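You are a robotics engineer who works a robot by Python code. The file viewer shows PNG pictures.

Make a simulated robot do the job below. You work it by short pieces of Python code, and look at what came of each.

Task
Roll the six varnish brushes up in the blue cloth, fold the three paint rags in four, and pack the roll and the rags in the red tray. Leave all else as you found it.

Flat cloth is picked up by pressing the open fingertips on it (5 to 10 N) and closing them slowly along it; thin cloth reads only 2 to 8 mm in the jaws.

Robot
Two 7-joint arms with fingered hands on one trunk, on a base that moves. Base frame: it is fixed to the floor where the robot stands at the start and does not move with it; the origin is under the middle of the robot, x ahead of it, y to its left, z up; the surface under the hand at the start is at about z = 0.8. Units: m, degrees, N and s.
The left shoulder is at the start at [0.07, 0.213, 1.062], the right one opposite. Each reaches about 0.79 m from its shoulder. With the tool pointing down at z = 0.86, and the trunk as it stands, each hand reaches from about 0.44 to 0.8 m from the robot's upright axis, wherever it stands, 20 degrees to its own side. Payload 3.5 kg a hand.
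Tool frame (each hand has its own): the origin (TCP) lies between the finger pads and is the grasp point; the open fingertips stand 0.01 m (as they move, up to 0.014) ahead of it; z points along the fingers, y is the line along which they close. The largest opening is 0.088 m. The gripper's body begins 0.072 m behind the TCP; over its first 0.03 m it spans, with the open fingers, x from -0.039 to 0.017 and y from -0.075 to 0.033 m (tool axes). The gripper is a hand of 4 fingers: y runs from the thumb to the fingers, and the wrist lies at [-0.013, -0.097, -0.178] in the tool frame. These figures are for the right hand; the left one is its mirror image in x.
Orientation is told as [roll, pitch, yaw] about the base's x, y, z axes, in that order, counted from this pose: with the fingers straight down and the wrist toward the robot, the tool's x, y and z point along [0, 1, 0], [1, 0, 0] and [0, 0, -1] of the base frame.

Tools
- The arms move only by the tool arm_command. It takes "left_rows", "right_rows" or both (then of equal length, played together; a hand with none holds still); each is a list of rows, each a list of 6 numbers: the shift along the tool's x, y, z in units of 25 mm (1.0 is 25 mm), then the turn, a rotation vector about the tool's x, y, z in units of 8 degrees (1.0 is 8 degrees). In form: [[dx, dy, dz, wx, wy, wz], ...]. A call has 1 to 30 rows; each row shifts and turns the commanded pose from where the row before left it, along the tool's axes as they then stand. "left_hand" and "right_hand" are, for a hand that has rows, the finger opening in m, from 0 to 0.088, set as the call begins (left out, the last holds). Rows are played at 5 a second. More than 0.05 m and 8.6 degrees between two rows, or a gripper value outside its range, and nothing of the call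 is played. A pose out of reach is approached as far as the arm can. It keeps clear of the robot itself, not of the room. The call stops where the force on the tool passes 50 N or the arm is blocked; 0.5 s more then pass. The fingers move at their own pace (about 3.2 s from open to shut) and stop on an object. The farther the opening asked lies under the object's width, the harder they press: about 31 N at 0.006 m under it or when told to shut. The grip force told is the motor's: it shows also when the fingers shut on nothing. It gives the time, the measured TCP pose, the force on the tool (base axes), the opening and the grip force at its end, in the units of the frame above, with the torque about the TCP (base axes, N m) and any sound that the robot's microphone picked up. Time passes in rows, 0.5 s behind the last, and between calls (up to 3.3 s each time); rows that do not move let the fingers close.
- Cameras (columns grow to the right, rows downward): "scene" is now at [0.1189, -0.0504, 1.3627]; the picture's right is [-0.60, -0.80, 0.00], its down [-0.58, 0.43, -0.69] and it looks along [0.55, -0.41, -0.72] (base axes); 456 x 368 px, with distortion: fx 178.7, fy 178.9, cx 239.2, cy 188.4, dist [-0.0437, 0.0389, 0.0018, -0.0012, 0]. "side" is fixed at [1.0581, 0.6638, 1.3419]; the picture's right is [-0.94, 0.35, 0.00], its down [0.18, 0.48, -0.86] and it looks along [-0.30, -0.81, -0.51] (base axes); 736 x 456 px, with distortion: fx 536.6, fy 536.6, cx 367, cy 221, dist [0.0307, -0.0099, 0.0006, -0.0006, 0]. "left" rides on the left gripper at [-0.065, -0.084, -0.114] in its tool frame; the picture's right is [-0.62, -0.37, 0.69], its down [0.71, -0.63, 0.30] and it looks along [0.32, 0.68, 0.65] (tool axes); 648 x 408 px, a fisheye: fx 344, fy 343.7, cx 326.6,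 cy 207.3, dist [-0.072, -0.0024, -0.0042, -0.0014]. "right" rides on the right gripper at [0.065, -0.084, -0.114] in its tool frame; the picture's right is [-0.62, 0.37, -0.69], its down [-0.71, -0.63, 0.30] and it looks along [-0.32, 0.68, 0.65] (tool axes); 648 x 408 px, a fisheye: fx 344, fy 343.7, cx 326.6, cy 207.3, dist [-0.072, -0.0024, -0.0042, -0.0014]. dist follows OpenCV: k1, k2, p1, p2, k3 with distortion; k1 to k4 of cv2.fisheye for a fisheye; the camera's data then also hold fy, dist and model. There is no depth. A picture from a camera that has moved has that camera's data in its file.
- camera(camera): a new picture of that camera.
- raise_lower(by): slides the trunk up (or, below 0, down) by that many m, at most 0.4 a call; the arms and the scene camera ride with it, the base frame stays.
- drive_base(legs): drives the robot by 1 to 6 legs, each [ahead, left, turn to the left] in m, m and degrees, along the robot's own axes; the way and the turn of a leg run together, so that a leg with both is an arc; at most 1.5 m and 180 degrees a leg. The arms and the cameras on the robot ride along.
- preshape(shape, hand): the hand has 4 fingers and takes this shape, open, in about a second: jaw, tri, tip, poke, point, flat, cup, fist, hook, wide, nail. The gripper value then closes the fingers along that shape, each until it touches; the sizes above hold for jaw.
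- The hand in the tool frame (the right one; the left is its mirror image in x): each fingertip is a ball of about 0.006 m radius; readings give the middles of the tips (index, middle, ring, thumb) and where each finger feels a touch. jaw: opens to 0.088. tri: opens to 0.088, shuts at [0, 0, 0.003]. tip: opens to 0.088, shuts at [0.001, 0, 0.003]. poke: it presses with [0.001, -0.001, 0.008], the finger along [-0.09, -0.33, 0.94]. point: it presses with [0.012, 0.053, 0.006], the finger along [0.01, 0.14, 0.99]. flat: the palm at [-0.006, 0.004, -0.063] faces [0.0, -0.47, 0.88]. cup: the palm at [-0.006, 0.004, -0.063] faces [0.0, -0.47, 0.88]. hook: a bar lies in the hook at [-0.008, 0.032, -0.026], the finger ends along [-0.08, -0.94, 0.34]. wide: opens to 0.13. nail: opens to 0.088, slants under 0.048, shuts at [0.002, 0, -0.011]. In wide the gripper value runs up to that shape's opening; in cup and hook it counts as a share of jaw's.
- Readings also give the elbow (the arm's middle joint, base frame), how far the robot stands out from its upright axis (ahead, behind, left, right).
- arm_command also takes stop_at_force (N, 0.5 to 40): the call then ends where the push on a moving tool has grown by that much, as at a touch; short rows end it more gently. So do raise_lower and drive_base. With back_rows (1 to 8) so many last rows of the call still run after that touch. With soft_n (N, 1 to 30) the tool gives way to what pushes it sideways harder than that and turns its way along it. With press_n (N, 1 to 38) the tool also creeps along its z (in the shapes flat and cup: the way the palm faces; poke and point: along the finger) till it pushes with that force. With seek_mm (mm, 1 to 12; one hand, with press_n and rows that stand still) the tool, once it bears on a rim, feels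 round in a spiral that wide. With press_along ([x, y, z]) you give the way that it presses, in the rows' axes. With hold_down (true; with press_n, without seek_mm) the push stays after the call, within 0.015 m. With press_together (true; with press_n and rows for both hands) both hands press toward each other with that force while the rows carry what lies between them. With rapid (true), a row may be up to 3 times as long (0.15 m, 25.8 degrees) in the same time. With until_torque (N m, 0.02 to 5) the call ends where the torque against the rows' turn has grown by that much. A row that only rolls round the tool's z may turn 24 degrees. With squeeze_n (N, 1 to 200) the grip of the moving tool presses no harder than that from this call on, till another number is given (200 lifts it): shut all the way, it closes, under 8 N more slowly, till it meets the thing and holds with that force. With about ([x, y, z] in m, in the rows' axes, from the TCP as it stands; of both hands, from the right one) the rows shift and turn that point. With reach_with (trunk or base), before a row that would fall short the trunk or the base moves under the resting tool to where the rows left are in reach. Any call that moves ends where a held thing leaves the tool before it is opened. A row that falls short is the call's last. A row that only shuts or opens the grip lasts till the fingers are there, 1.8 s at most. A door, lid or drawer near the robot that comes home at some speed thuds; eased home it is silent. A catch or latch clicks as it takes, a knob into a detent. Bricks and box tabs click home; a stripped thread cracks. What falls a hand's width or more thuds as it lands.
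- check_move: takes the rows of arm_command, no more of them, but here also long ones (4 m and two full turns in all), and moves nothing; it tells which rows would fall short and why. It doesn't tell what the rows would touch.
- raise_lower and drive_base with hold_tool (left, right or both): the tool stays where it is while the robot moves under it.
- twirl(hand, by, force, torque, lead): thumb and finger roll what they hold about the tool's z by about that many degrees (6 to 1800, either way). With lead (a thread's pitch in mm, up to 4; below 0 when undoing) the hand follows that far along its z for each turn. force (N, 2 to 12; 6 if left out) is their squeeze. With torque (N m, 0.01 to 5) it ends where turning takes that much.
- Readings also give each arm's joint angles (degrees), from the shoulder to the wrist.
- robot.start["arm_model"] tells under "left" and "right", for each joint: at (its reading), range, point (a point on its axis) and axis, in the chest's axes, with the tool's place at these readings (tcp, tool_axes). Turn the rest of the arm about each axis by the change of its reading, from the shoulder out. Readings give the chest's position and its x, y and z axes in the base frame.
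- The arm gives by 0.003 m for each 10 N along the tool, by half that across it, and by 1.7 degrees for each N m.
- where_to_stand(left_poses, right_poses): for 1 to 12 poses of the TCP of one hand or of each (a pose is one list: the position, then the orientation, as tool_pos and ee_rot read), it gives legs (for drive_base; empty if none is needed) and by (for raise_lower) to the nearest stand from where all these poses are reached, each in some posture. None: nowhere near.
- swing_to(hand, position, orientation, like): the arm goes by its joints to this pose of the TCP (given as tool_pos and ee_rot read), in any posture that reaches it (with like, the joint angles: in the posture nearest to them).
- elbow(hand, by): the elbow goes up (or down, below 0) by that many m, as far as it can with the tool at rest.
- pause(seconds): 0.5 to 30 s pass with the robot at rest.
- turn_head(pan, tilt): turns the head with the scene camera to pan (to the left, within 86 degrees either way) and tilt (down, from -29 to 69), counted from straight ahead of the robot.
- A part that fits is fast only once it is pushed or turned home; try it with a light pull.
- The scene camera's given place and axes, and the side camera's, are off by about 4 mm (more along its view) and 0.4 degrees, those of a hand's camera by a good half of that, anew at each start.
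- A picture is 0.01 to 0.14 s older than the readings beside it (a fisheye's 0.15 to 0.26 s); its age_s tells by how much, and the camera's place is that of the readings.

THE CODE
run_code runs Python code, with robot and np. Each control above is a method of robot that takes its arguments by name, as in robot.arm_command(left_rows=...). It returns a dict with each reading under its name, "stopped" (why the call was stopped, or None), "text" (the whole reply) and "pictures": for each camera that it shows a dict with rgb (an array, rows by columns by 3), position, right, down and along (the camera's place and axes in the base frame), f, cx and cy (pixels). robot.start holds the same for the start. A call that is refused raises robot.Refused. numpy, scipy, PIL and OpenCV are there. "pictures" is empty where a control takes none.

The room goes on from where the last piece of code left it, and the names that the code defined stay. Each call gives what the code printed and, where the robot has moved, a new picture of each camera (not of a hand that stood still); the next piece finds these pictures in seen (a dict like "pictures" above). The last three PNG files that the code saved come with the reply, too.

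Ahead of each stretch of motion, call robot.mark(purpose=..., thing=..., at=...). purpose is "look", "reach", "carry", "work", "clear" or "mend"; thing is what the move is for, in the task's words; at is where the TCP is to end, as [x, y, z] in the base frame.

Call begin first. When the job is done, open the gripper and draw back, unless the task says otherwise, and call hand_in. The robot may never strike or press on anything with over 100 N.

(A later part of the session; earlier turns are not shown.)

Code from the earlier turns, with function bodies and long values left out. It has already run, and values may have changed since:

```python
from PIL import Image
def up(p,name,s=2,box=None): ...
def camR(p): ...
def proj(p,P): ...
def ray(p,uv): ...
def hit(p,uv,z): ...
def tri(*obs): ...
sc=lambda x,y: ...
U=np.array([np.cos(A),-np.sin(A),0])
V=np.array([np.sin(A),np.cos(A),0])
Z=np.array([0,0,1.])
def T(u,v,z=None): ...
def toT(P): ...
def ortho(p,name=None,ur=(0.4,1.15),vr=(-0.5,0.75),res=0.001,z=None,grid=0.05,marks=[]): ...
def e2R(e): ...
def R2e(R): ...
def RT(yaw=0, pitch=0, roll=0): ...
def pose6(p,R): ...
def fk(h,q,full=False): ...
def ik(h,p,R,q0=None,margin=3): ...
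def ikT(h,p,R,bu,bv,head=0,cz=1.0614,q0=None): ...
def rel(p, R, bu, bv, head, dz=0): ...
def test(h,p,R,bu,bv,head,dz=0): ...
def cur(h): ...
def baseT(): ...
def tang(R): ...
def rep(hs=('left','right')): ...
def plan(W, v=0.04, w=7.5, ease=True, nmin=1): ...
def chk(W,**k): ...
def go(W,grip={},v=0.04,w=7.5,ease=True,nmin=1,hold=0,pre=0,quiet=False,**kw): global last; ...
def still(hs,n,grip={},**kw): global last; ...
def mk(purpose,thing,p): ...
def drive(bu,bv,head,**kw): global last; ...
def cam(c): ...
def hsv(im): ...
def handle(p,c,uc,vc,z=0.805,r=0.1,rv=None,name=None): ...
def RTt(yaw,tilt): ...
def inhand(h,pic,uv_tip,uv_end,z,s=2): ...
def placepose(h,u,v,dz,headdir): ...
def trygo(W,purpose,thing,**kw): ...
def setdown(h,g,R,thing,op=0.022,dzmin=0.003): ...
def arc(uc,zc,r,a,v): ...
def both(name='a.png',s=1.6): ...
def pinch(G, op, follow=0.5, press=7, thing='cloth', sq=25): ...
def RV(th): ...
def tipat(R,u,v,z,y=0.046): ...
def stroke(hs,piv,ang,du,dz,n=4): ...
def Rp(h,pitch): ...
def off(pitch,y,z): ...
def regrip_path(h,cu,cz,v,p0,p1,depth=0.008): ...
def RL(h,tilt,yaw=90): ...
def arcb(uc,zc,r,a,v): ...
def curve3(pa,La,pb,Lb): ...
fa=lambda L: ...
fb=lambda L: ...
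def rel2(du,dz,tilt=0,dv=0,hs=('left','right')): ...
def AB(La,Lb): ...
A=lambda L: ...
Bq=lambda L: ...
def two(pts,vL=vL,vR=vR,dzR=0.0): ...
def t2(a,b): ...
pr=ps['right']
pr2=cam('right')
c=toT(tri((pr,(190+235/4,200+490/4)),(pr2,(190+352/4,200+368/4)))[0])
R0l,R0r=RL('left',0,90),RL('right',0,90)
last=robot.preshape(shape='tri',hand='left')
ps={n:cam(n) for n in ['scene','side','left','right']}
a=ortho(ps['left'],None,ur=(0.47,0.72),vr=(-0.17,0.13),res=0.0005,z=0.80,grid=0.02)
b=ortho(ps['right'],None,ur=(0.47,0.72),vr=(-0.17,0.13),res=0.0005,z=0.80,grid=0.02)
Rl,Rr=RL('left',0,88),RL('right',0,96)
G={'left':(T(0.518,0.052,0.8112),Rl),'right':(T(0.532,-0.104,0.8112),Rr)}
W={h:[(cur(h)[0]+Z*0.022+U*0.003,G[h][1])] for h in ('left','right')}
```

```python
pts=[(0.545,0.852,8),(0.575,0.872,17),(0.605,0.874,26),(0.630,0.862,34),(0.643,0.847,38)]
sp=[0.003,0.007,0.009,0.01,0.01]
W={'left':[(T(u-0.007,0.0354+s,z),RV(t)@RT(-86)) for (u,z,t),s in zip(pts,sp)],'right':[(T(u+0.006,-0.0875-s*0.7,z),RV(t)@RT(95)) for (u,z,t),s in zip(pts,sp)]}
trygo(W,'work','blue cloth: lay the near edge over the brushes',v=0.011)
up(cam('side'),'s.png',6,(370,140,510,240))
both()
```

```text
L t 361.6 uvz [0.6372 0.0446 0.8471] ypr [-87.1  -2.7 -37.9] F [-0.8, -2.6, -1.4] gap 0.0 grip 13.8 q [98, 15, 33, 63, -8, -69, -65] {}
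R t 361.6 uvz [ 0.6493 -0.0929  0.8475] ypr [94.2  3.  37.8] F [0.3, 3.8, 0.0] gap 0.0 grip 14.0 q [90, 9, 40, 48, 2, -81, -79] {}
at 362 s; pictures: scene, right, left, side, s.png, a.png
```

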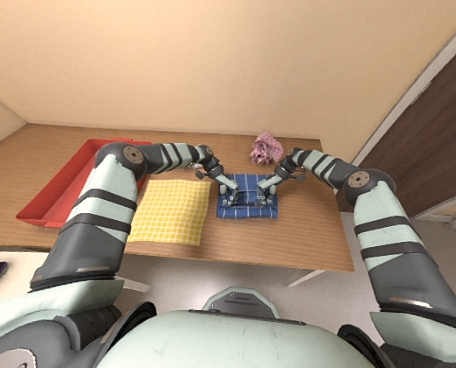

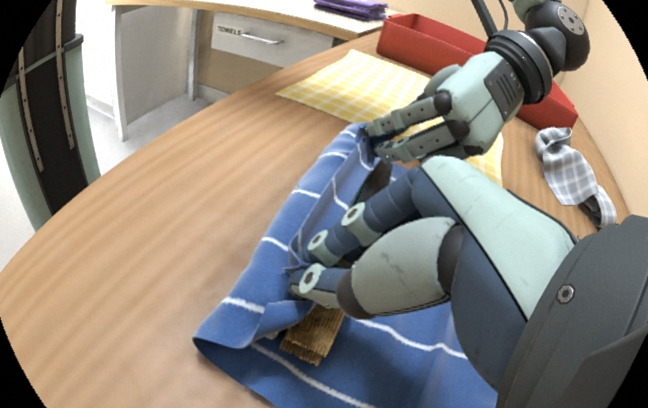

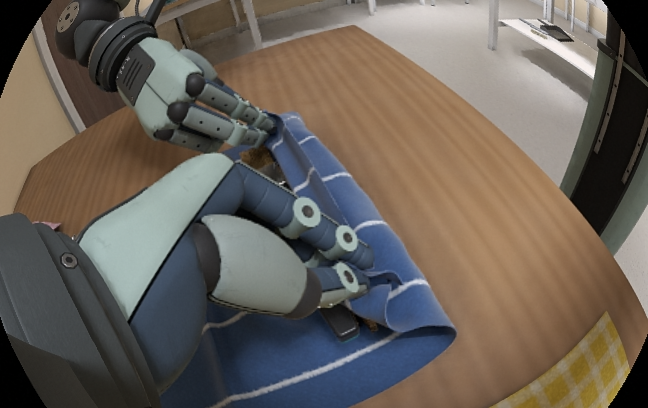

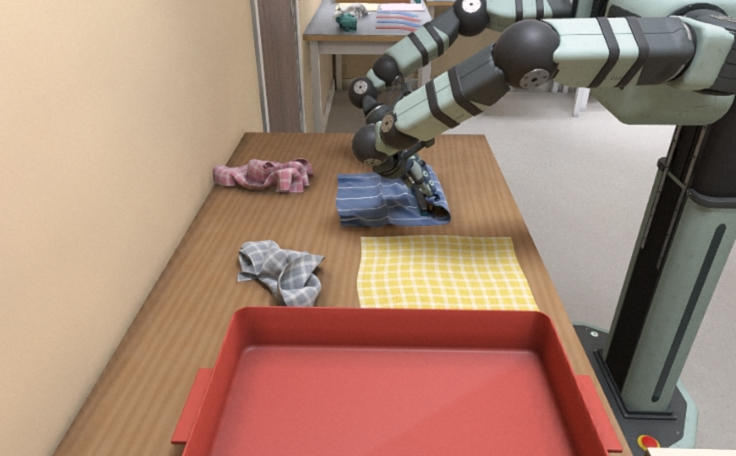

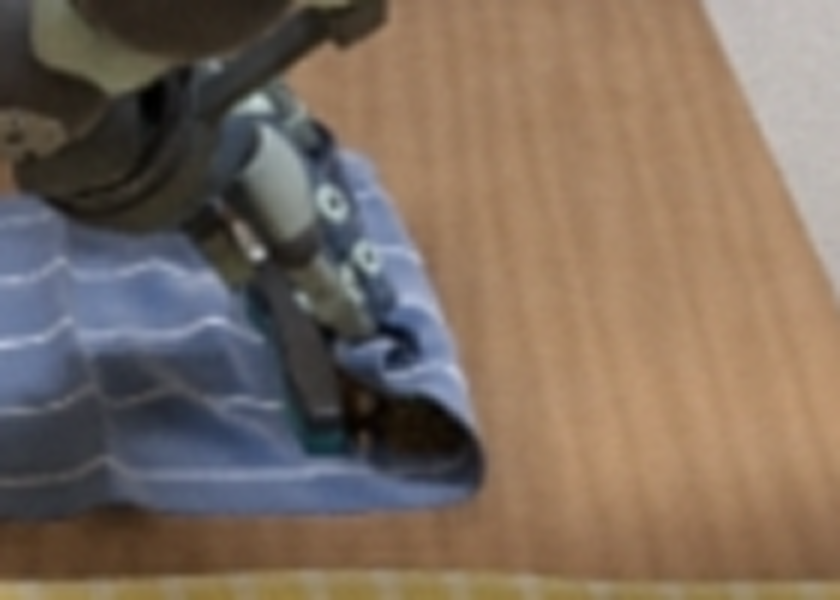

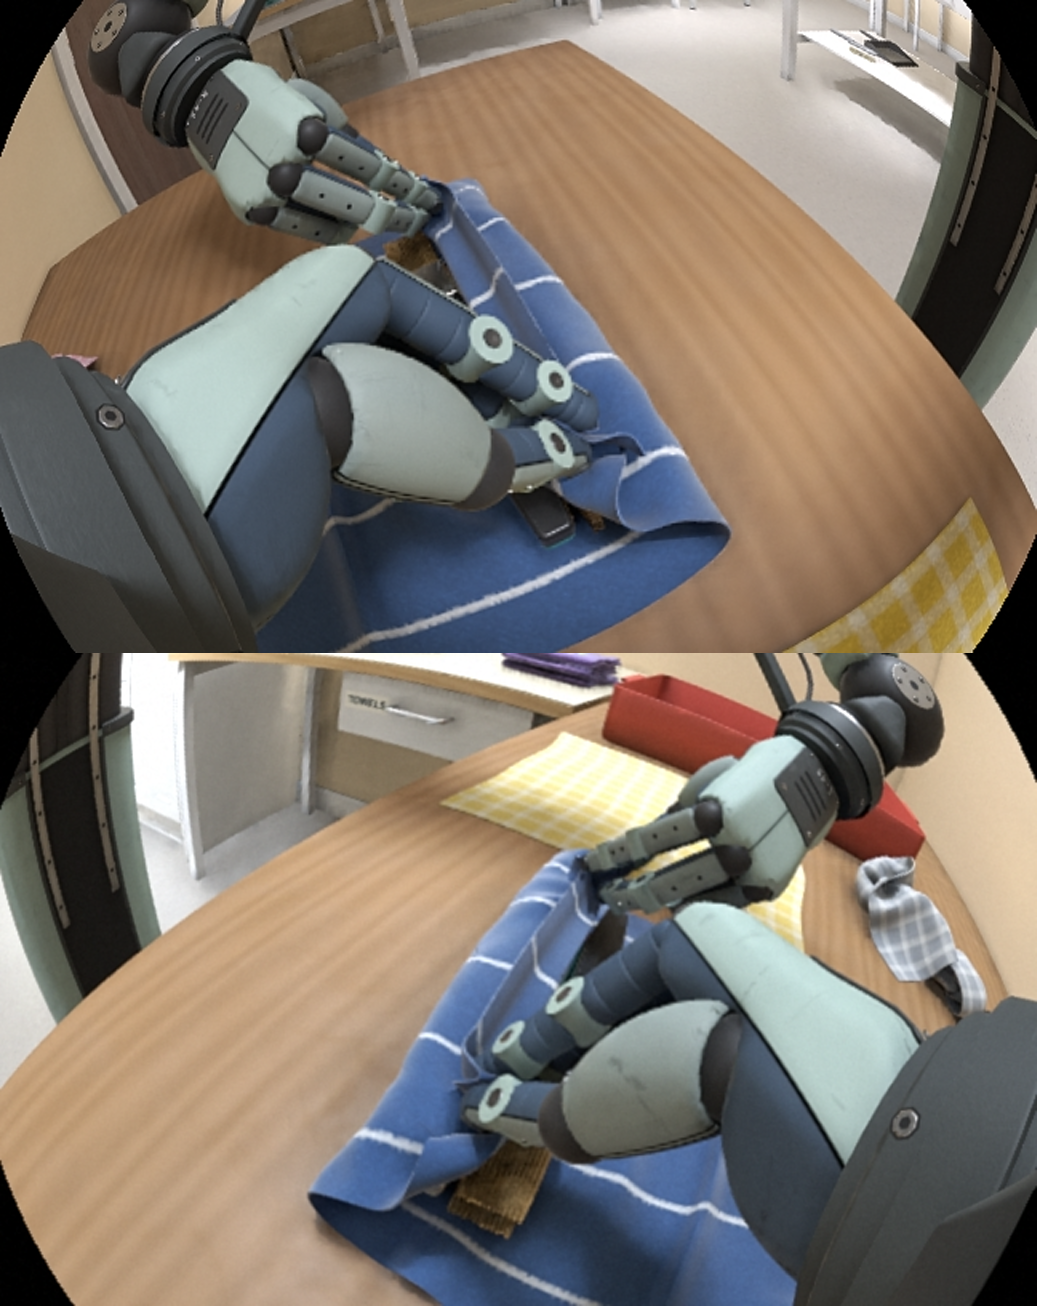

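```python
pl,pr=cam('left'),cam('right')
a,b=AB([(560,279),(540,283),(520,289)],[(465,954),(490,960),(512,968),(522,972)]);print(curve3(pl,a,pr,b))
a,b=AB([(500,270),(495,290),(472,303)],[(537,935),(536,955),(540,972),(555,988)]);print(curve3(pl,a,pr,b))
print('black h',toT(hit(pl,(555/1.6,535/1.6),0.819)),'black b',toT(hit(pr,(482/1.6,(1222-653)/1.6),0.815)))
for bu in (0.24,0.27,0.30):
  for t in (60,70,80):
    print(bu,t,[np.round(ikT(h,T(u,v,0.842),RV(t)@RT(y),bu,-0.035,0,1.149,last[h+'_joint angles'])[0]) for h,u,v,y in (('left',0.65,0.044,-86),('right',0.662,-0.093,95))])
```

```text
[[ 0.6055 -0.0298  0.8281  0.0003]
 [ 0.6138 -0.0297  0.83    0.    ]
 [ 0.622  -0.0293  0.831   0.0002]]
[[ 0.63   -0.0244  0.8479  0.0012]
 [ 0.6324 -0.0241  0.8399  0.    ]
 [ 0.6419 -0.029   0.8329  0.0001]]
black h [0.6454 0.0644 0.819 ] black b [ 0.6638 -0.1194  0.815 ]
0.24 60 [array([ 86.,  15.,  41.,  55.,  -3., -85., -58.]), array([ 80.,   8.,  46.,  39.,   8., -97., -72.])]
0.24 70 [array([ 78.,  11.,  45.,  41.,   2., -98., -56.]), array([  69.,    1.,   50.,   18.,   -0., -112.,  -59.])]
0.24 80 [array([  69.,    5.,   50.,   23.,    0., -112.,  -48.]), array([  67.,    4.,   55.,   21.,   -0., -112.,  -52.])]
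0.27 60 [array([ 90.,  18.,  38.,  68.,  -4., -78., -58.]), array([ 84.,  14.,  46.,  56.,   8., -87., -73.])]
0.27 70 [array([ 83.,  16.,  43.,  57.,  -0., -89., -55.]), array([ 77.,   9.,  48.,  42.,  11., -99., -70.])]
0.27 80 [array([  75.,   13.,   48.,   45.,    5., -100.,  -54.]), array([  67.,    5.,   54.,   26.,    0., -112.,  -53.])]
0.3 60 [array([ 93.,  21.,  35.,  78.,  -6., -72., -58.]), array([ 87.,  18.,  45.,  68.,   7., -80., -72.])]
0.3 70 [array([ 86.,  20.,  41.,  69.,  -2., -82., -55.]), array([ 80.,  15.,  48.,  58.,  11., -90., -70.])]
0.3 80 [array([ 79.,  18.,  46.,  59.,   3., -92., -53.]), array([  74.,   11.,   51.,   46.,   14., -101.,  -68.])]
at 362 s; pictures: none, as the robot has not moved
```

```python
mk('work','blue cloth: lay the near edge over the brushes',cur('left')[0])
drive(0.295,-0.03,0,hold_tool='both')
rep()
W={'left':[(T(0.641,0.0435,0.845),RV(58)@RT(-87)),(T(0.648,0.0435,0.840),RV(76)@RT(-88))],'right':[(T(0.654,-0.092,0.845),RV(58)@RT(94)),(T(0.661,-0.092,0.840),RV(76)@RT(93))]}
trygo(W,'work','blue cloth: lay the near edge over the brushes',v=0.005,w=5)
up(cam('side'),'s.png',6,(370,140,510,240))
both()
```

```text
base [ 0.2981 -0.0244 -0.6   ] None chest z 1.1486
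L t 365.1 uvz [0.6391 0.0451 0.8473] ypr [-87.   -2.7 -37.7] F [-0.7, -2.4, -1.0] gap 0.0 grip 14.2 q [110, 22, 27, 102, -6, -44, -70] {}
R t 365.1 uvz [ 0.6513 -0.0929  0.847 ] ypr [94.2  2.9 37.7] F [-0.2, 3.6, 0.5] gap 0.0 grip 13.7 q [104, 23, 37, 94, 5, -54, -82] {}
L t 367.8 uvz [0.649  0.043  0.8394] ypr [-89.4  -1.7 -76. ] F [-1.1, -0.6, -1.7] gap 0.0 grip 14.2 q [81, 19, 44, 65, -5, -87, -50] {}
R t 367.8 uvz [ 0.6617 -0.0921  0.8397] ypr [90.5  2.7 75.9] F [-0.7, 2.8, 0.3] gap 0.0 grip 13.6 q [75, 16, 48, 55, -16, -94, -42] {}
at 368 s; pictures: scene, right, left, side, s.png, a.png
```

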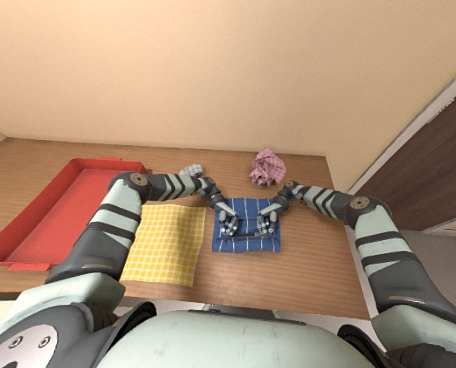

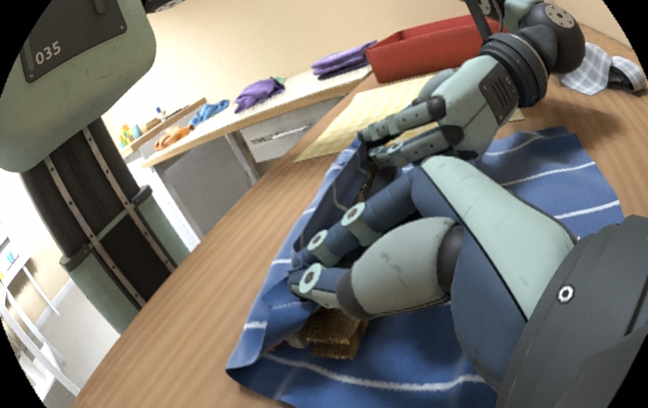

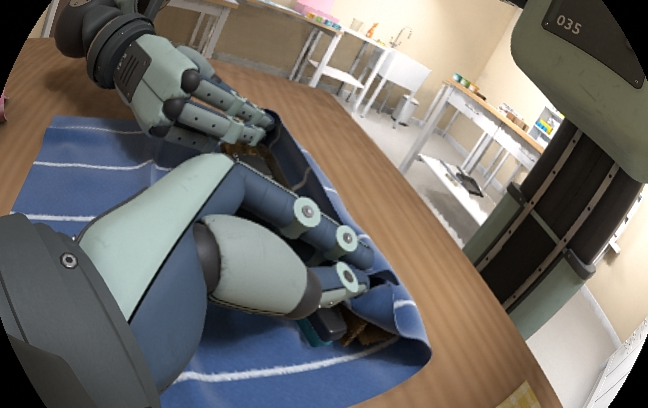

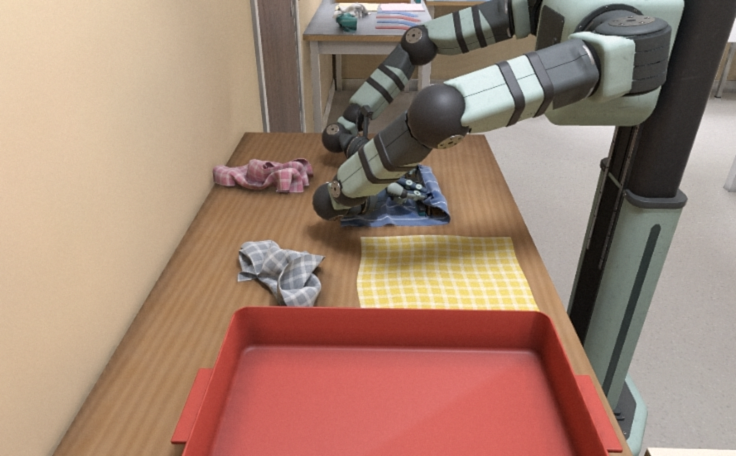

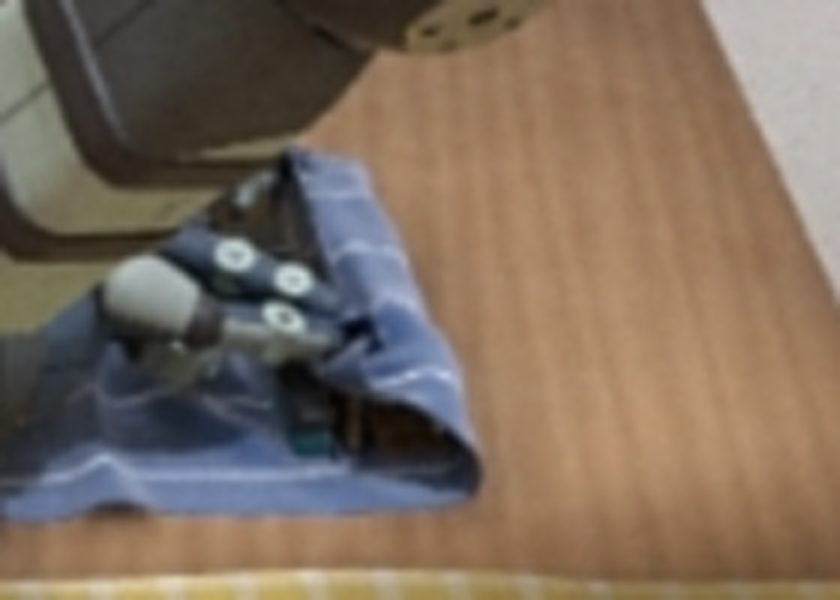

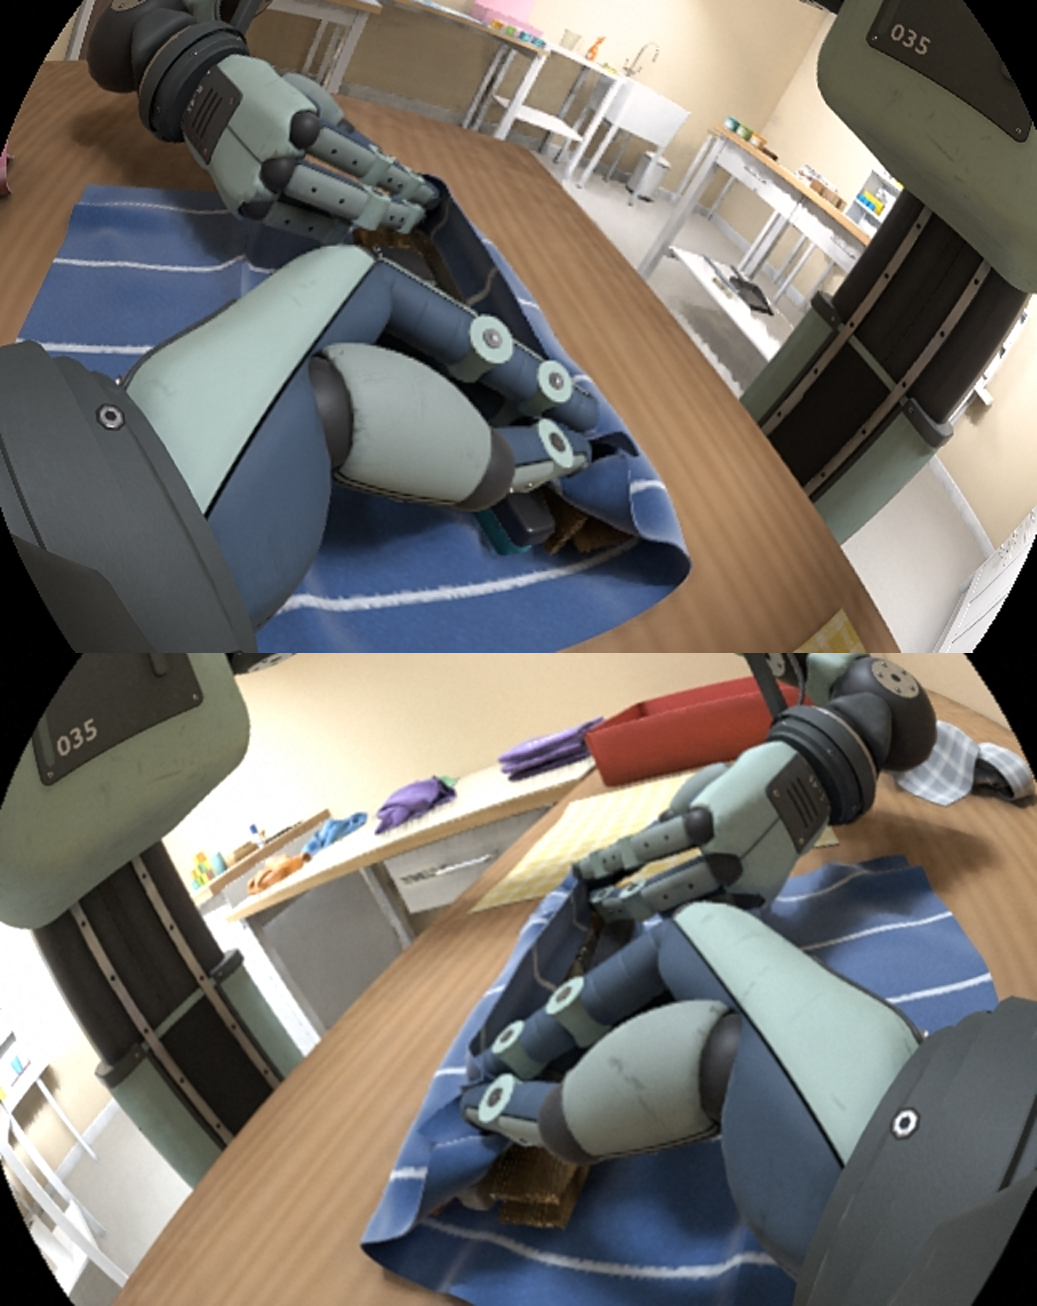

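```python
W=rel2(0.009,0.0,3)
go(W,v=0.004,quiet=True)
up(cam('side'),'s0.png',6,(370,140,510,240))
W={}
for h,s in (('left',1),('right',-1)):
    p,R=cur(h)
    W[h]=[(p+U*0.004+V*s*0.006,R),(p+U*0.03+Z*0.02+V*s*0.01,RV(-10)@R),(p+U*0.07+Z*0.04+V*s*0.015,RV(-35)@R)]
mk('clear','blue cloth: near edge',W['left'][-1][0])
go(W,grip={'left':0.034,'right':0.034},v=[0.0015,0.014,0.02],ease=False)
up(cam('side'),'s.png',6,(370,140,510,240))
both()
```

```text
STOPPED: stopped in row 5 (left hand): the arm was blocked (arm near the robot's body); the commanded pose is now the measured one
L t 370.2 uvz [0.6598 0.0471 0.8397] ypr [-89.4  -2.  -78.8] F [-0.5, 1.0, -1.9] gap 0.0338 grip 0.0 q [78, 18, 47, 58, -4, -92, -49] {}
R t 370.2 uvz [ 0.6734 -0.0962  0.8404] ypr [90.3  2.9 79. ] F [-1.1, 1.1, 0.3] gap 0.0328 grip 0.1 q [70, 15, 53, 45, -20, -102, -35] {}
at 371 s; pictures: scene, right, left, side, s0.png, s.png, a.png
```

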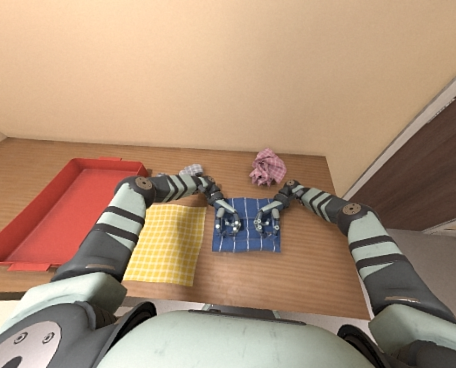

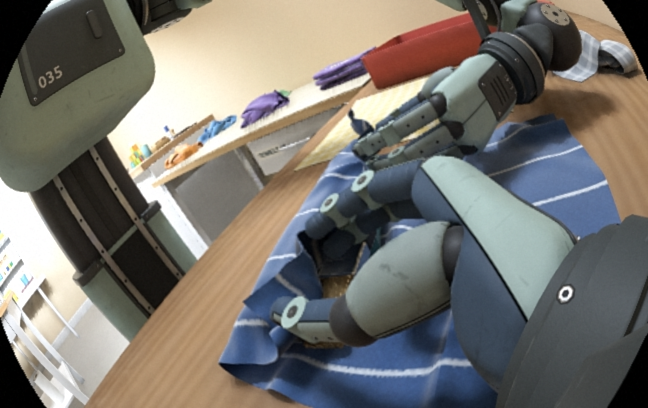

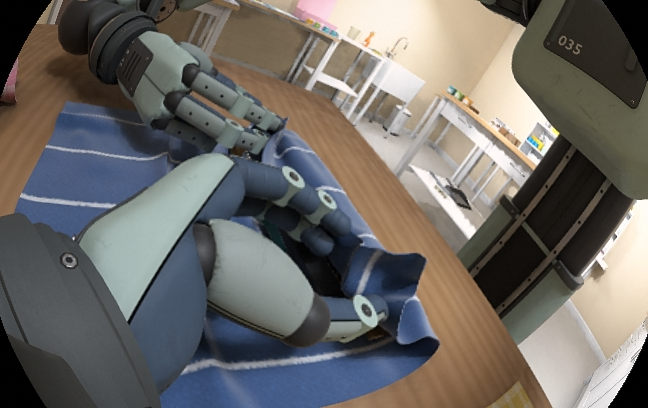

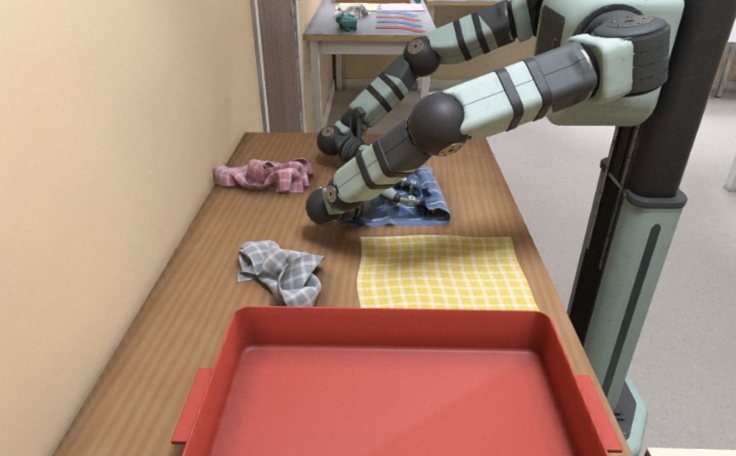

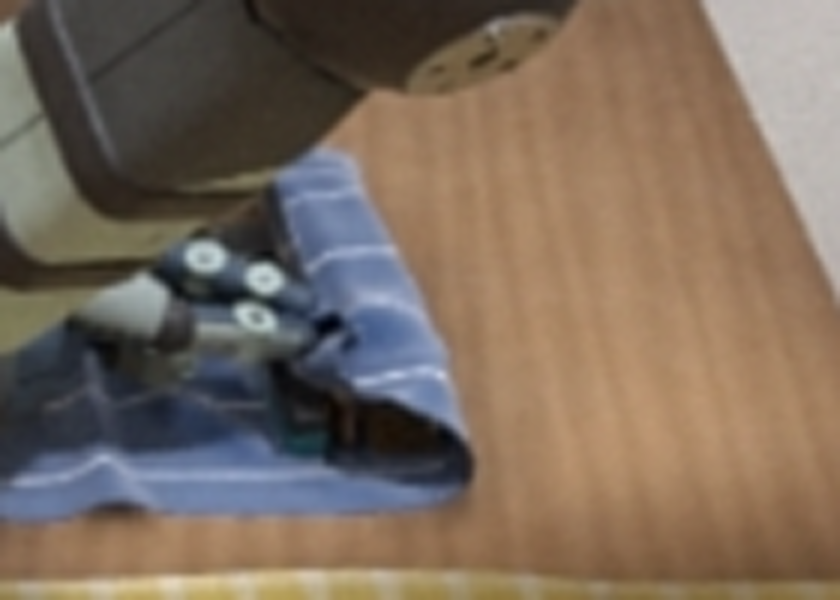

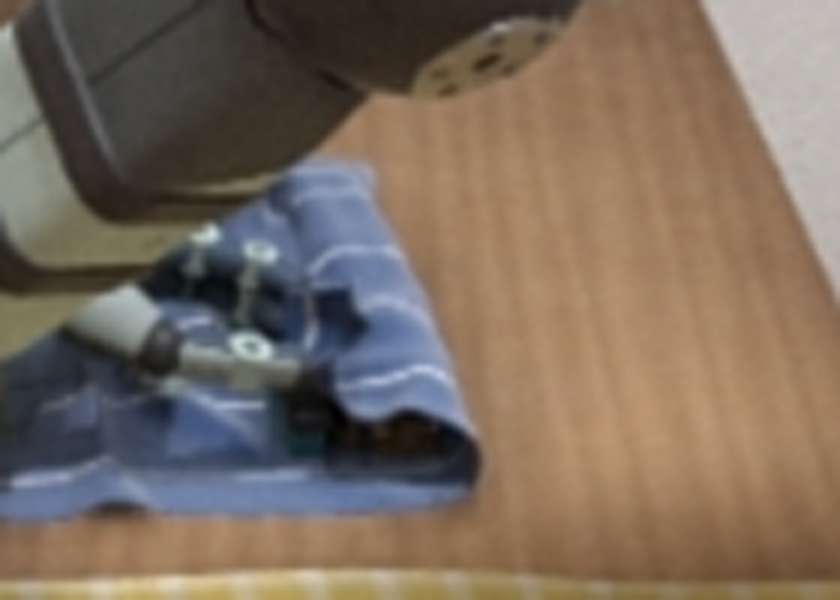

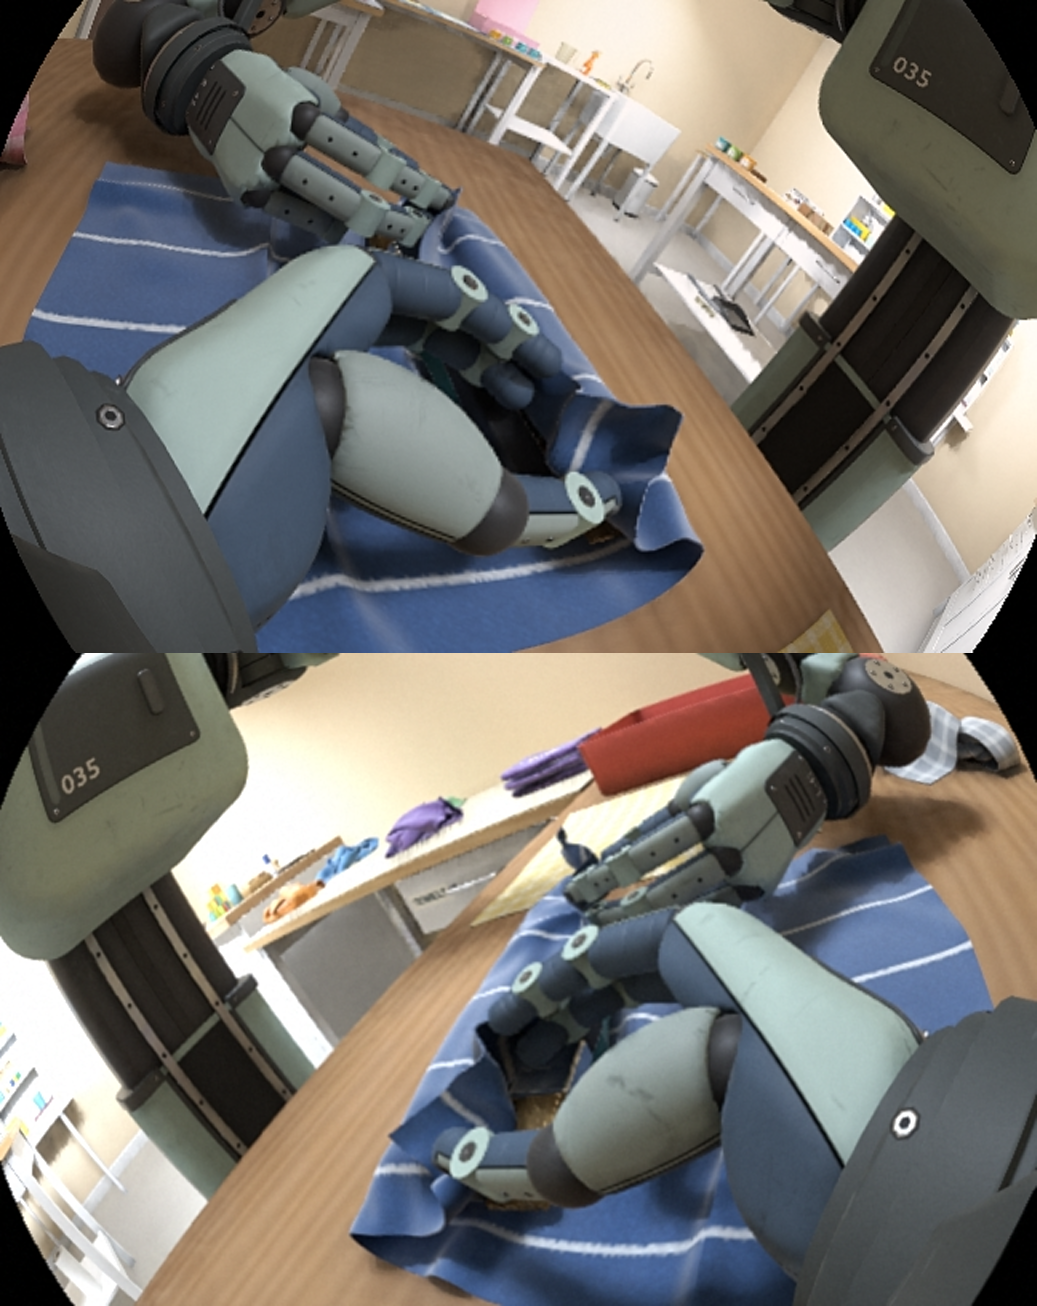

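```python
W={'left':[(T(0.682,0.056,0.858),RV(62)@RT(-88)),(T(0.74,0.07,0.875),RV(35)@RT(-88)),(T(0.79,0.075,0.865),RV(18)@RT(-88))],
   'right':[(T(0.695,-0.104,0.858),RV(62)@RT(92)),(T(0.755,-0.105,0.875),RV(35)@RT(92)),(T(0.81,-0.095,0.865),RV(18)@RT(92))]}
trygo(W,'reach','blue cloth: far edge',v=0.02)
ps={n:cam(n) for n in ['scene','side','left','right']}
up(ps['side'],'s.png',6,(330,140,490,240))
both()
a=ortho(ps['scene'],None,ur=(0.55,0.88),vr=(-0.2,0.16),res=0.0006,z=0.803)
b=ortho(ps['side'],None,ur=(0.55,0.88),vr=(-0.2,0.16),res=0.0006,z=0.803)
Image.fromarray(np.hstack([a,b])).save('o.png')
```

```text
L t 373.3 uvz [0.7893 0.0754 0.8649] ypr [-88.1  -0.9 -18.1] F [-0.5, -0.6, -0.8] gap 0.0338 grip 0.1 q [111, 17, 21, 78, -16, -51, -74] {}
R t 373.3 uvz [ 0.8086 -0.0952  0.8656] ypr [91.8  0.7 17.8] F [-0.8, 0.8, 0.4] gap 0.0328 grip 0.0 q [105, 7, 13, 62, -41, -55, -56] {}
at 373 s; pictures: scene, right, left, side, s.png, a.png, o.png
```

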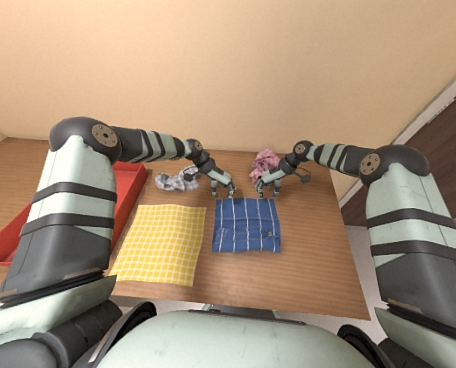

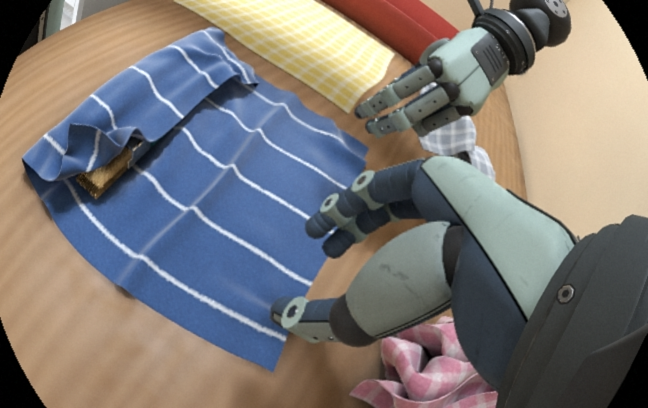

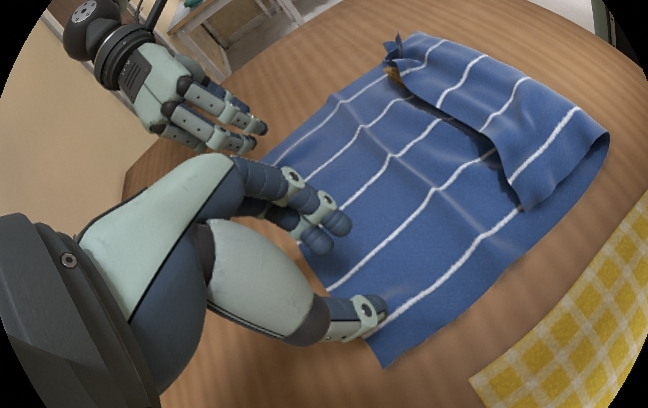

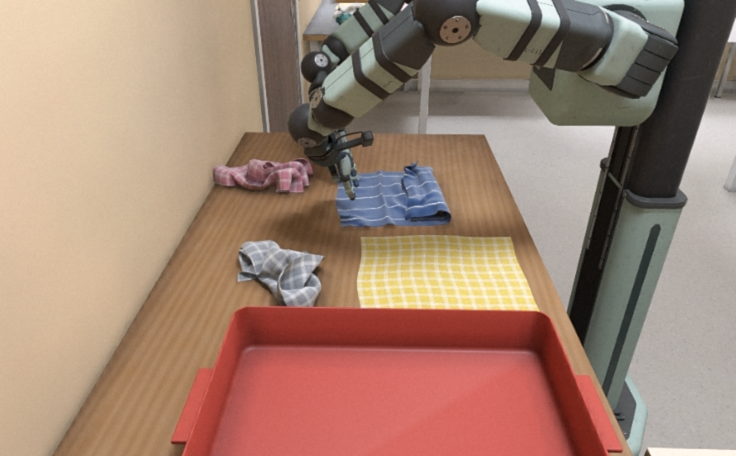

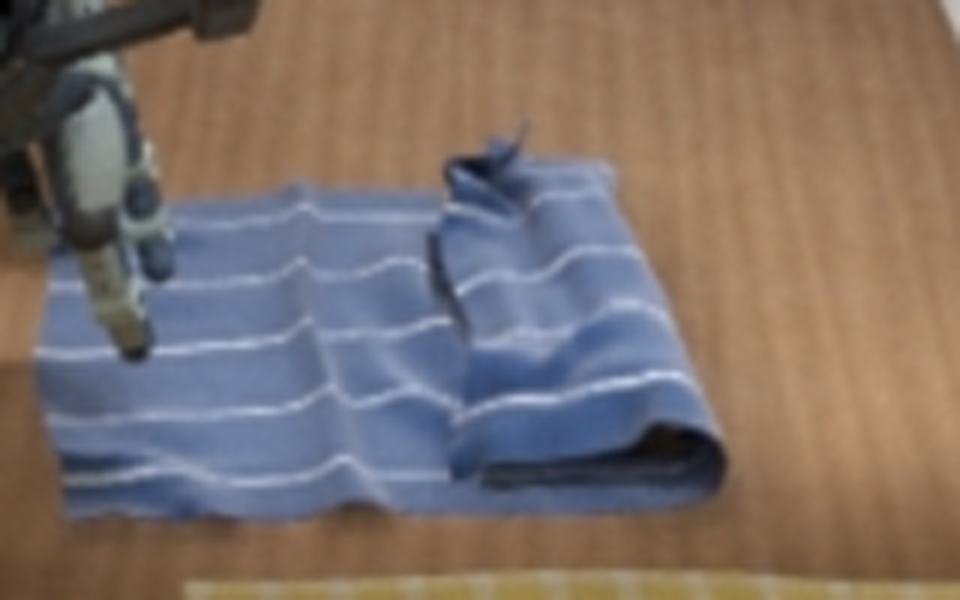

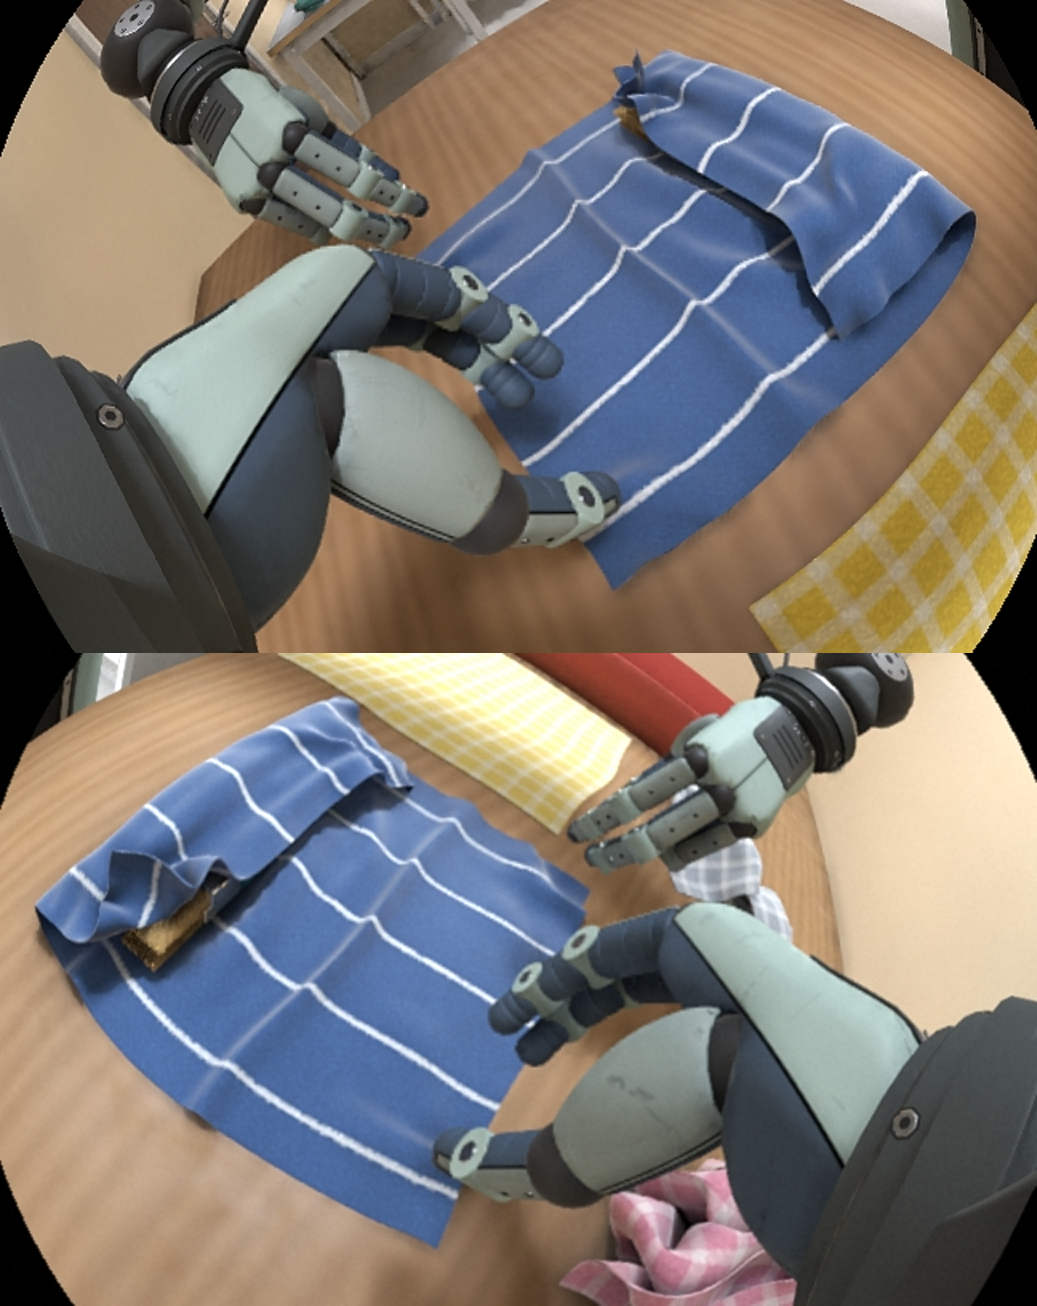

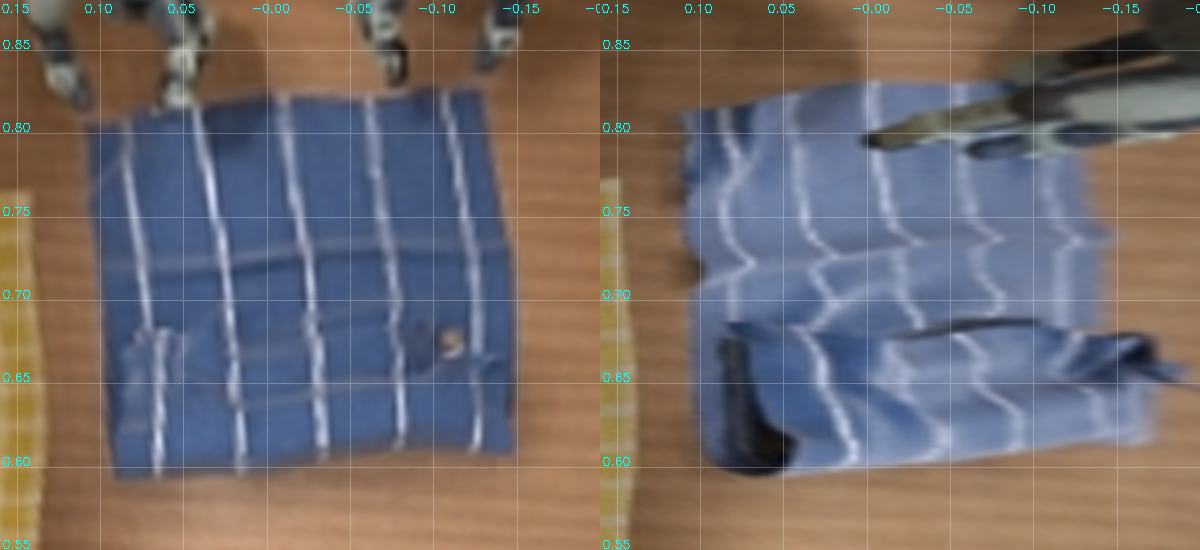

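```python
pl,pr=ps['left'],ps['right']
a=ortho(pl,None,ur=(0.66,0.86),vr=(-0.17,0.13),res=0.0005,z=0.80,grid=0.02)
b=ortho(pr,None,ur=(0.66,0.86),vr=(-0.17,0.13),res=0.0005,z=0.80,grid=0.02)
Image.fromarray(np.hstack([a,b])).save('o2.png')
a,b=AB([(778,89),(757,97),(738,130),(708,150),(700,170)],[(207,760),(232,770),(252,803),(280,825),(293,841)]);print(curve3(pl,a,pr,b))
a,b=AB([(698,194),(665,220),(640,246),(627,248),(610,275),(560,325)],[(293,860),(315,890),(350,917),(373,918),(395,942),(440,972),(495,1003)]);print(curve3(pl,a,pr,b))
for bu in (0.10,0.15,0.2):
  for t in (-55,-70):
    print(bu,t,[np.round(ikT(h,T(u,v,0.84),RV(t)@RT(y),bu,-0.03,0,1.149,[120,28,20,125,-5,20,-110])[0]) for h,u,v,y in (('left',0.53,0.044,-86),('right',0.542,-0.093,95))])
```

```text
[[ 0.6161 -0.0303  0.8296  0.0008]
 [ 0.6304 -0.0305  0.8328  0.0001]
 [ 0.6495 -0.0275  0.8239  0.0001]
 [ 0.6689 -0.0283  0.8231  0.0003]
 [ 0.6783 -0.0253  0.8179  0.0001]]
[[ 0.6842 -0.0247  0.8056  0.0001]
 [ 0.7048 -0.027   0.8013  0.0001]
 [ 0.7233 -0.0244  0.7987  0.0004]
 [ 0.7293 -0.0239  0.8034  0.0002]
 [ 0.7435 -0.0193  0.7995  0.0001]
 [ 0.7774 -0.0141  0.7962  0.0006]]
0.1 -55 [array([  99.,    8.,   -1.,  127.,  -81.,   46., -169.]), array([ 100.,   29.,   22.,  127.,  -40.,   40., -167.])]
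0.1 -70 [array([  99.,    5.,   -2.,  123.,  -81.,   47., -169.]), array([ 101.,   -5.,   -6.,  122.,  -81.,   54., -169.])]
0.15 -55 [array([ 101.,    6.,   -3.,  135.,  -81.,   46., -169.]), array([ 103.,   -2.,   -6.,  133.,  -81.,   50., -169.])]
0.15 -70 [array([ 102.,    1.,   -4.,  132.,  -81.,   49., -169.]), array([ 104.,   -9.,   -6.,  131.,  -81.,   58., -169.])]
0.2 -55 [array([ 101.,    3.,   -4.,  141.,  -81.,   47., -169.]), array([ 104.,   -6.,   -6.,  141.,  -81.,   53., -169.])]
0.2 -70 [array([ 104.,   -4.,   -4.,  140.,  -81.,   55., -169.]), array([ 97., -20.,  15., 139.,  33., 112., -68.])]
at 373 s; pictures: o2.png
```

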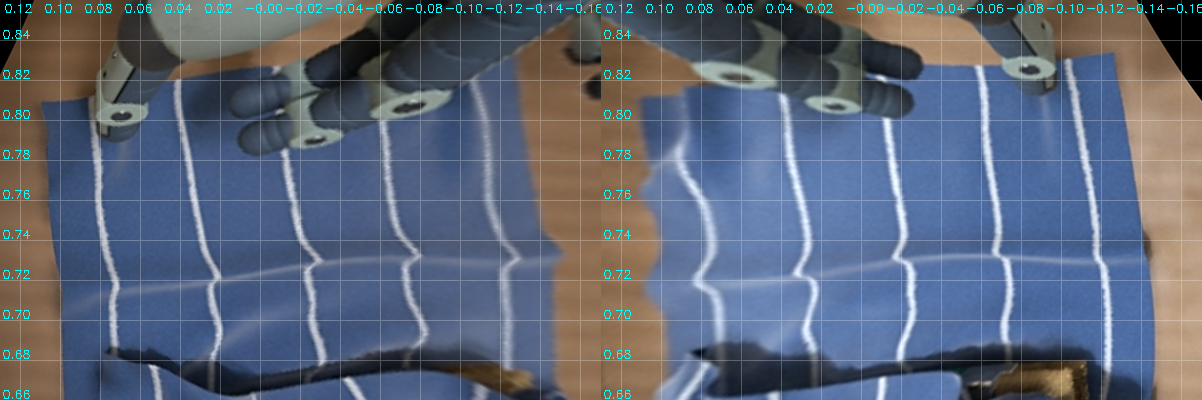

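```python
Rl,Rr=RV(12)@RT(-83,4),RV(12)@RT(95,4)
G={'left':(T(0.804,0.070,0.8118),Rl),'right':(T(0.820,-0.093,0.8118),Rr)}
mk('reach','blue cloth: far edge',G['left'][0])
go({h:[(G[h][0]+Z*0.012,G[h][1])] for h in G},v=0.016,quiet=True)
mk('work','blue cloth: pinch the far edge',G['left'][0])
pinch(G,0.034,follow=0.42,press=6,sq=14)
W={h:[(cur(h)[0]+Z*0.024-U*0.002,RV(-4)@G[h][1])] for h in ('left','right')}
trygo(W,'work','blue cloth: wrap the long end over',v=0.007)
up(cam('side'),'s.png',6,(310,140,470,240))
both()
```

```text
L t 376.3 uvz [0.8031 0.0688 0.8095] ypr [-82.3   2.1 -11.7] F [1.2, 0.6, 8.0] gap 0.0348 grip 0.0 q [104, 18, 21, 77, -18, -38, -77] {'left_touch': [None, None, None, [0.005, -0.0265, 0.0098]]}
R t 376.3 uvz [ 0.8196 -0.0937  0.8105] ypr [94.1  4.5 11.6] F [-0.3, -0.5, 8.4] gap 0.0332 grip 0.1 q [95, 7, 13, 54, -43, -50, -63] {'right_touch': [None, None, None, [-0.0049, -0.0261, 0.0106]]}
L t 378.8 uvz [0.8047 0.0519 0.8088] ypr [-82.4   2.4 -11.8] F [-0.6, -0.1, 3.2] gap 0.0 grip 14.0 q [103, 16, 22, 76, -18, -37, -76] {}
R t 378.8 uvz [ 0.8166 -0.0771  0.8104] ypr [94.   4.8 11.8] F [-1.6, 0.2, 5.0] gap 0.0 grip 14.2 q [95, 5, 13, 55, -42, -49, -62] {'right_touch': [None, [-0.009, 0.0005, 0.0116], None, None]}
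left [[-0.0107, 0.002, 0.0031], [0.0098, -0.0012, 0.0012], [0.0207, -0.0053, -0.0498], [-0.0004, -0.0043, 0.0026]]
right [[0.0045, 0.0012, 0.0033], [-0.0063, 0.0009, 0.0037], [-0.0211, -0.0053, -0.0513], [-0.0005, -0.0081, 0.0044]]
L t 380.3 uvz [0.8023 0.0527 0.831 ] ypr [-82.6   3.   -8.1] F [-0.4, -0.3, -1.3] gap 0.0 grip 6.0 q [109, 17, 21, 84, -18, -33, -78] {}
R t 380.3 uvz [ 0.8148 -0.0766  0.8326] ypr [94.6  4.7  8. ] F [-0.5, 0.7, 0.3] gap 0.0 grip 6.0 q [103, 4, 9, 65, -44, -42, -65] {}
at 380 s; pictures: scene, right, left, side, s.png, a.png
```

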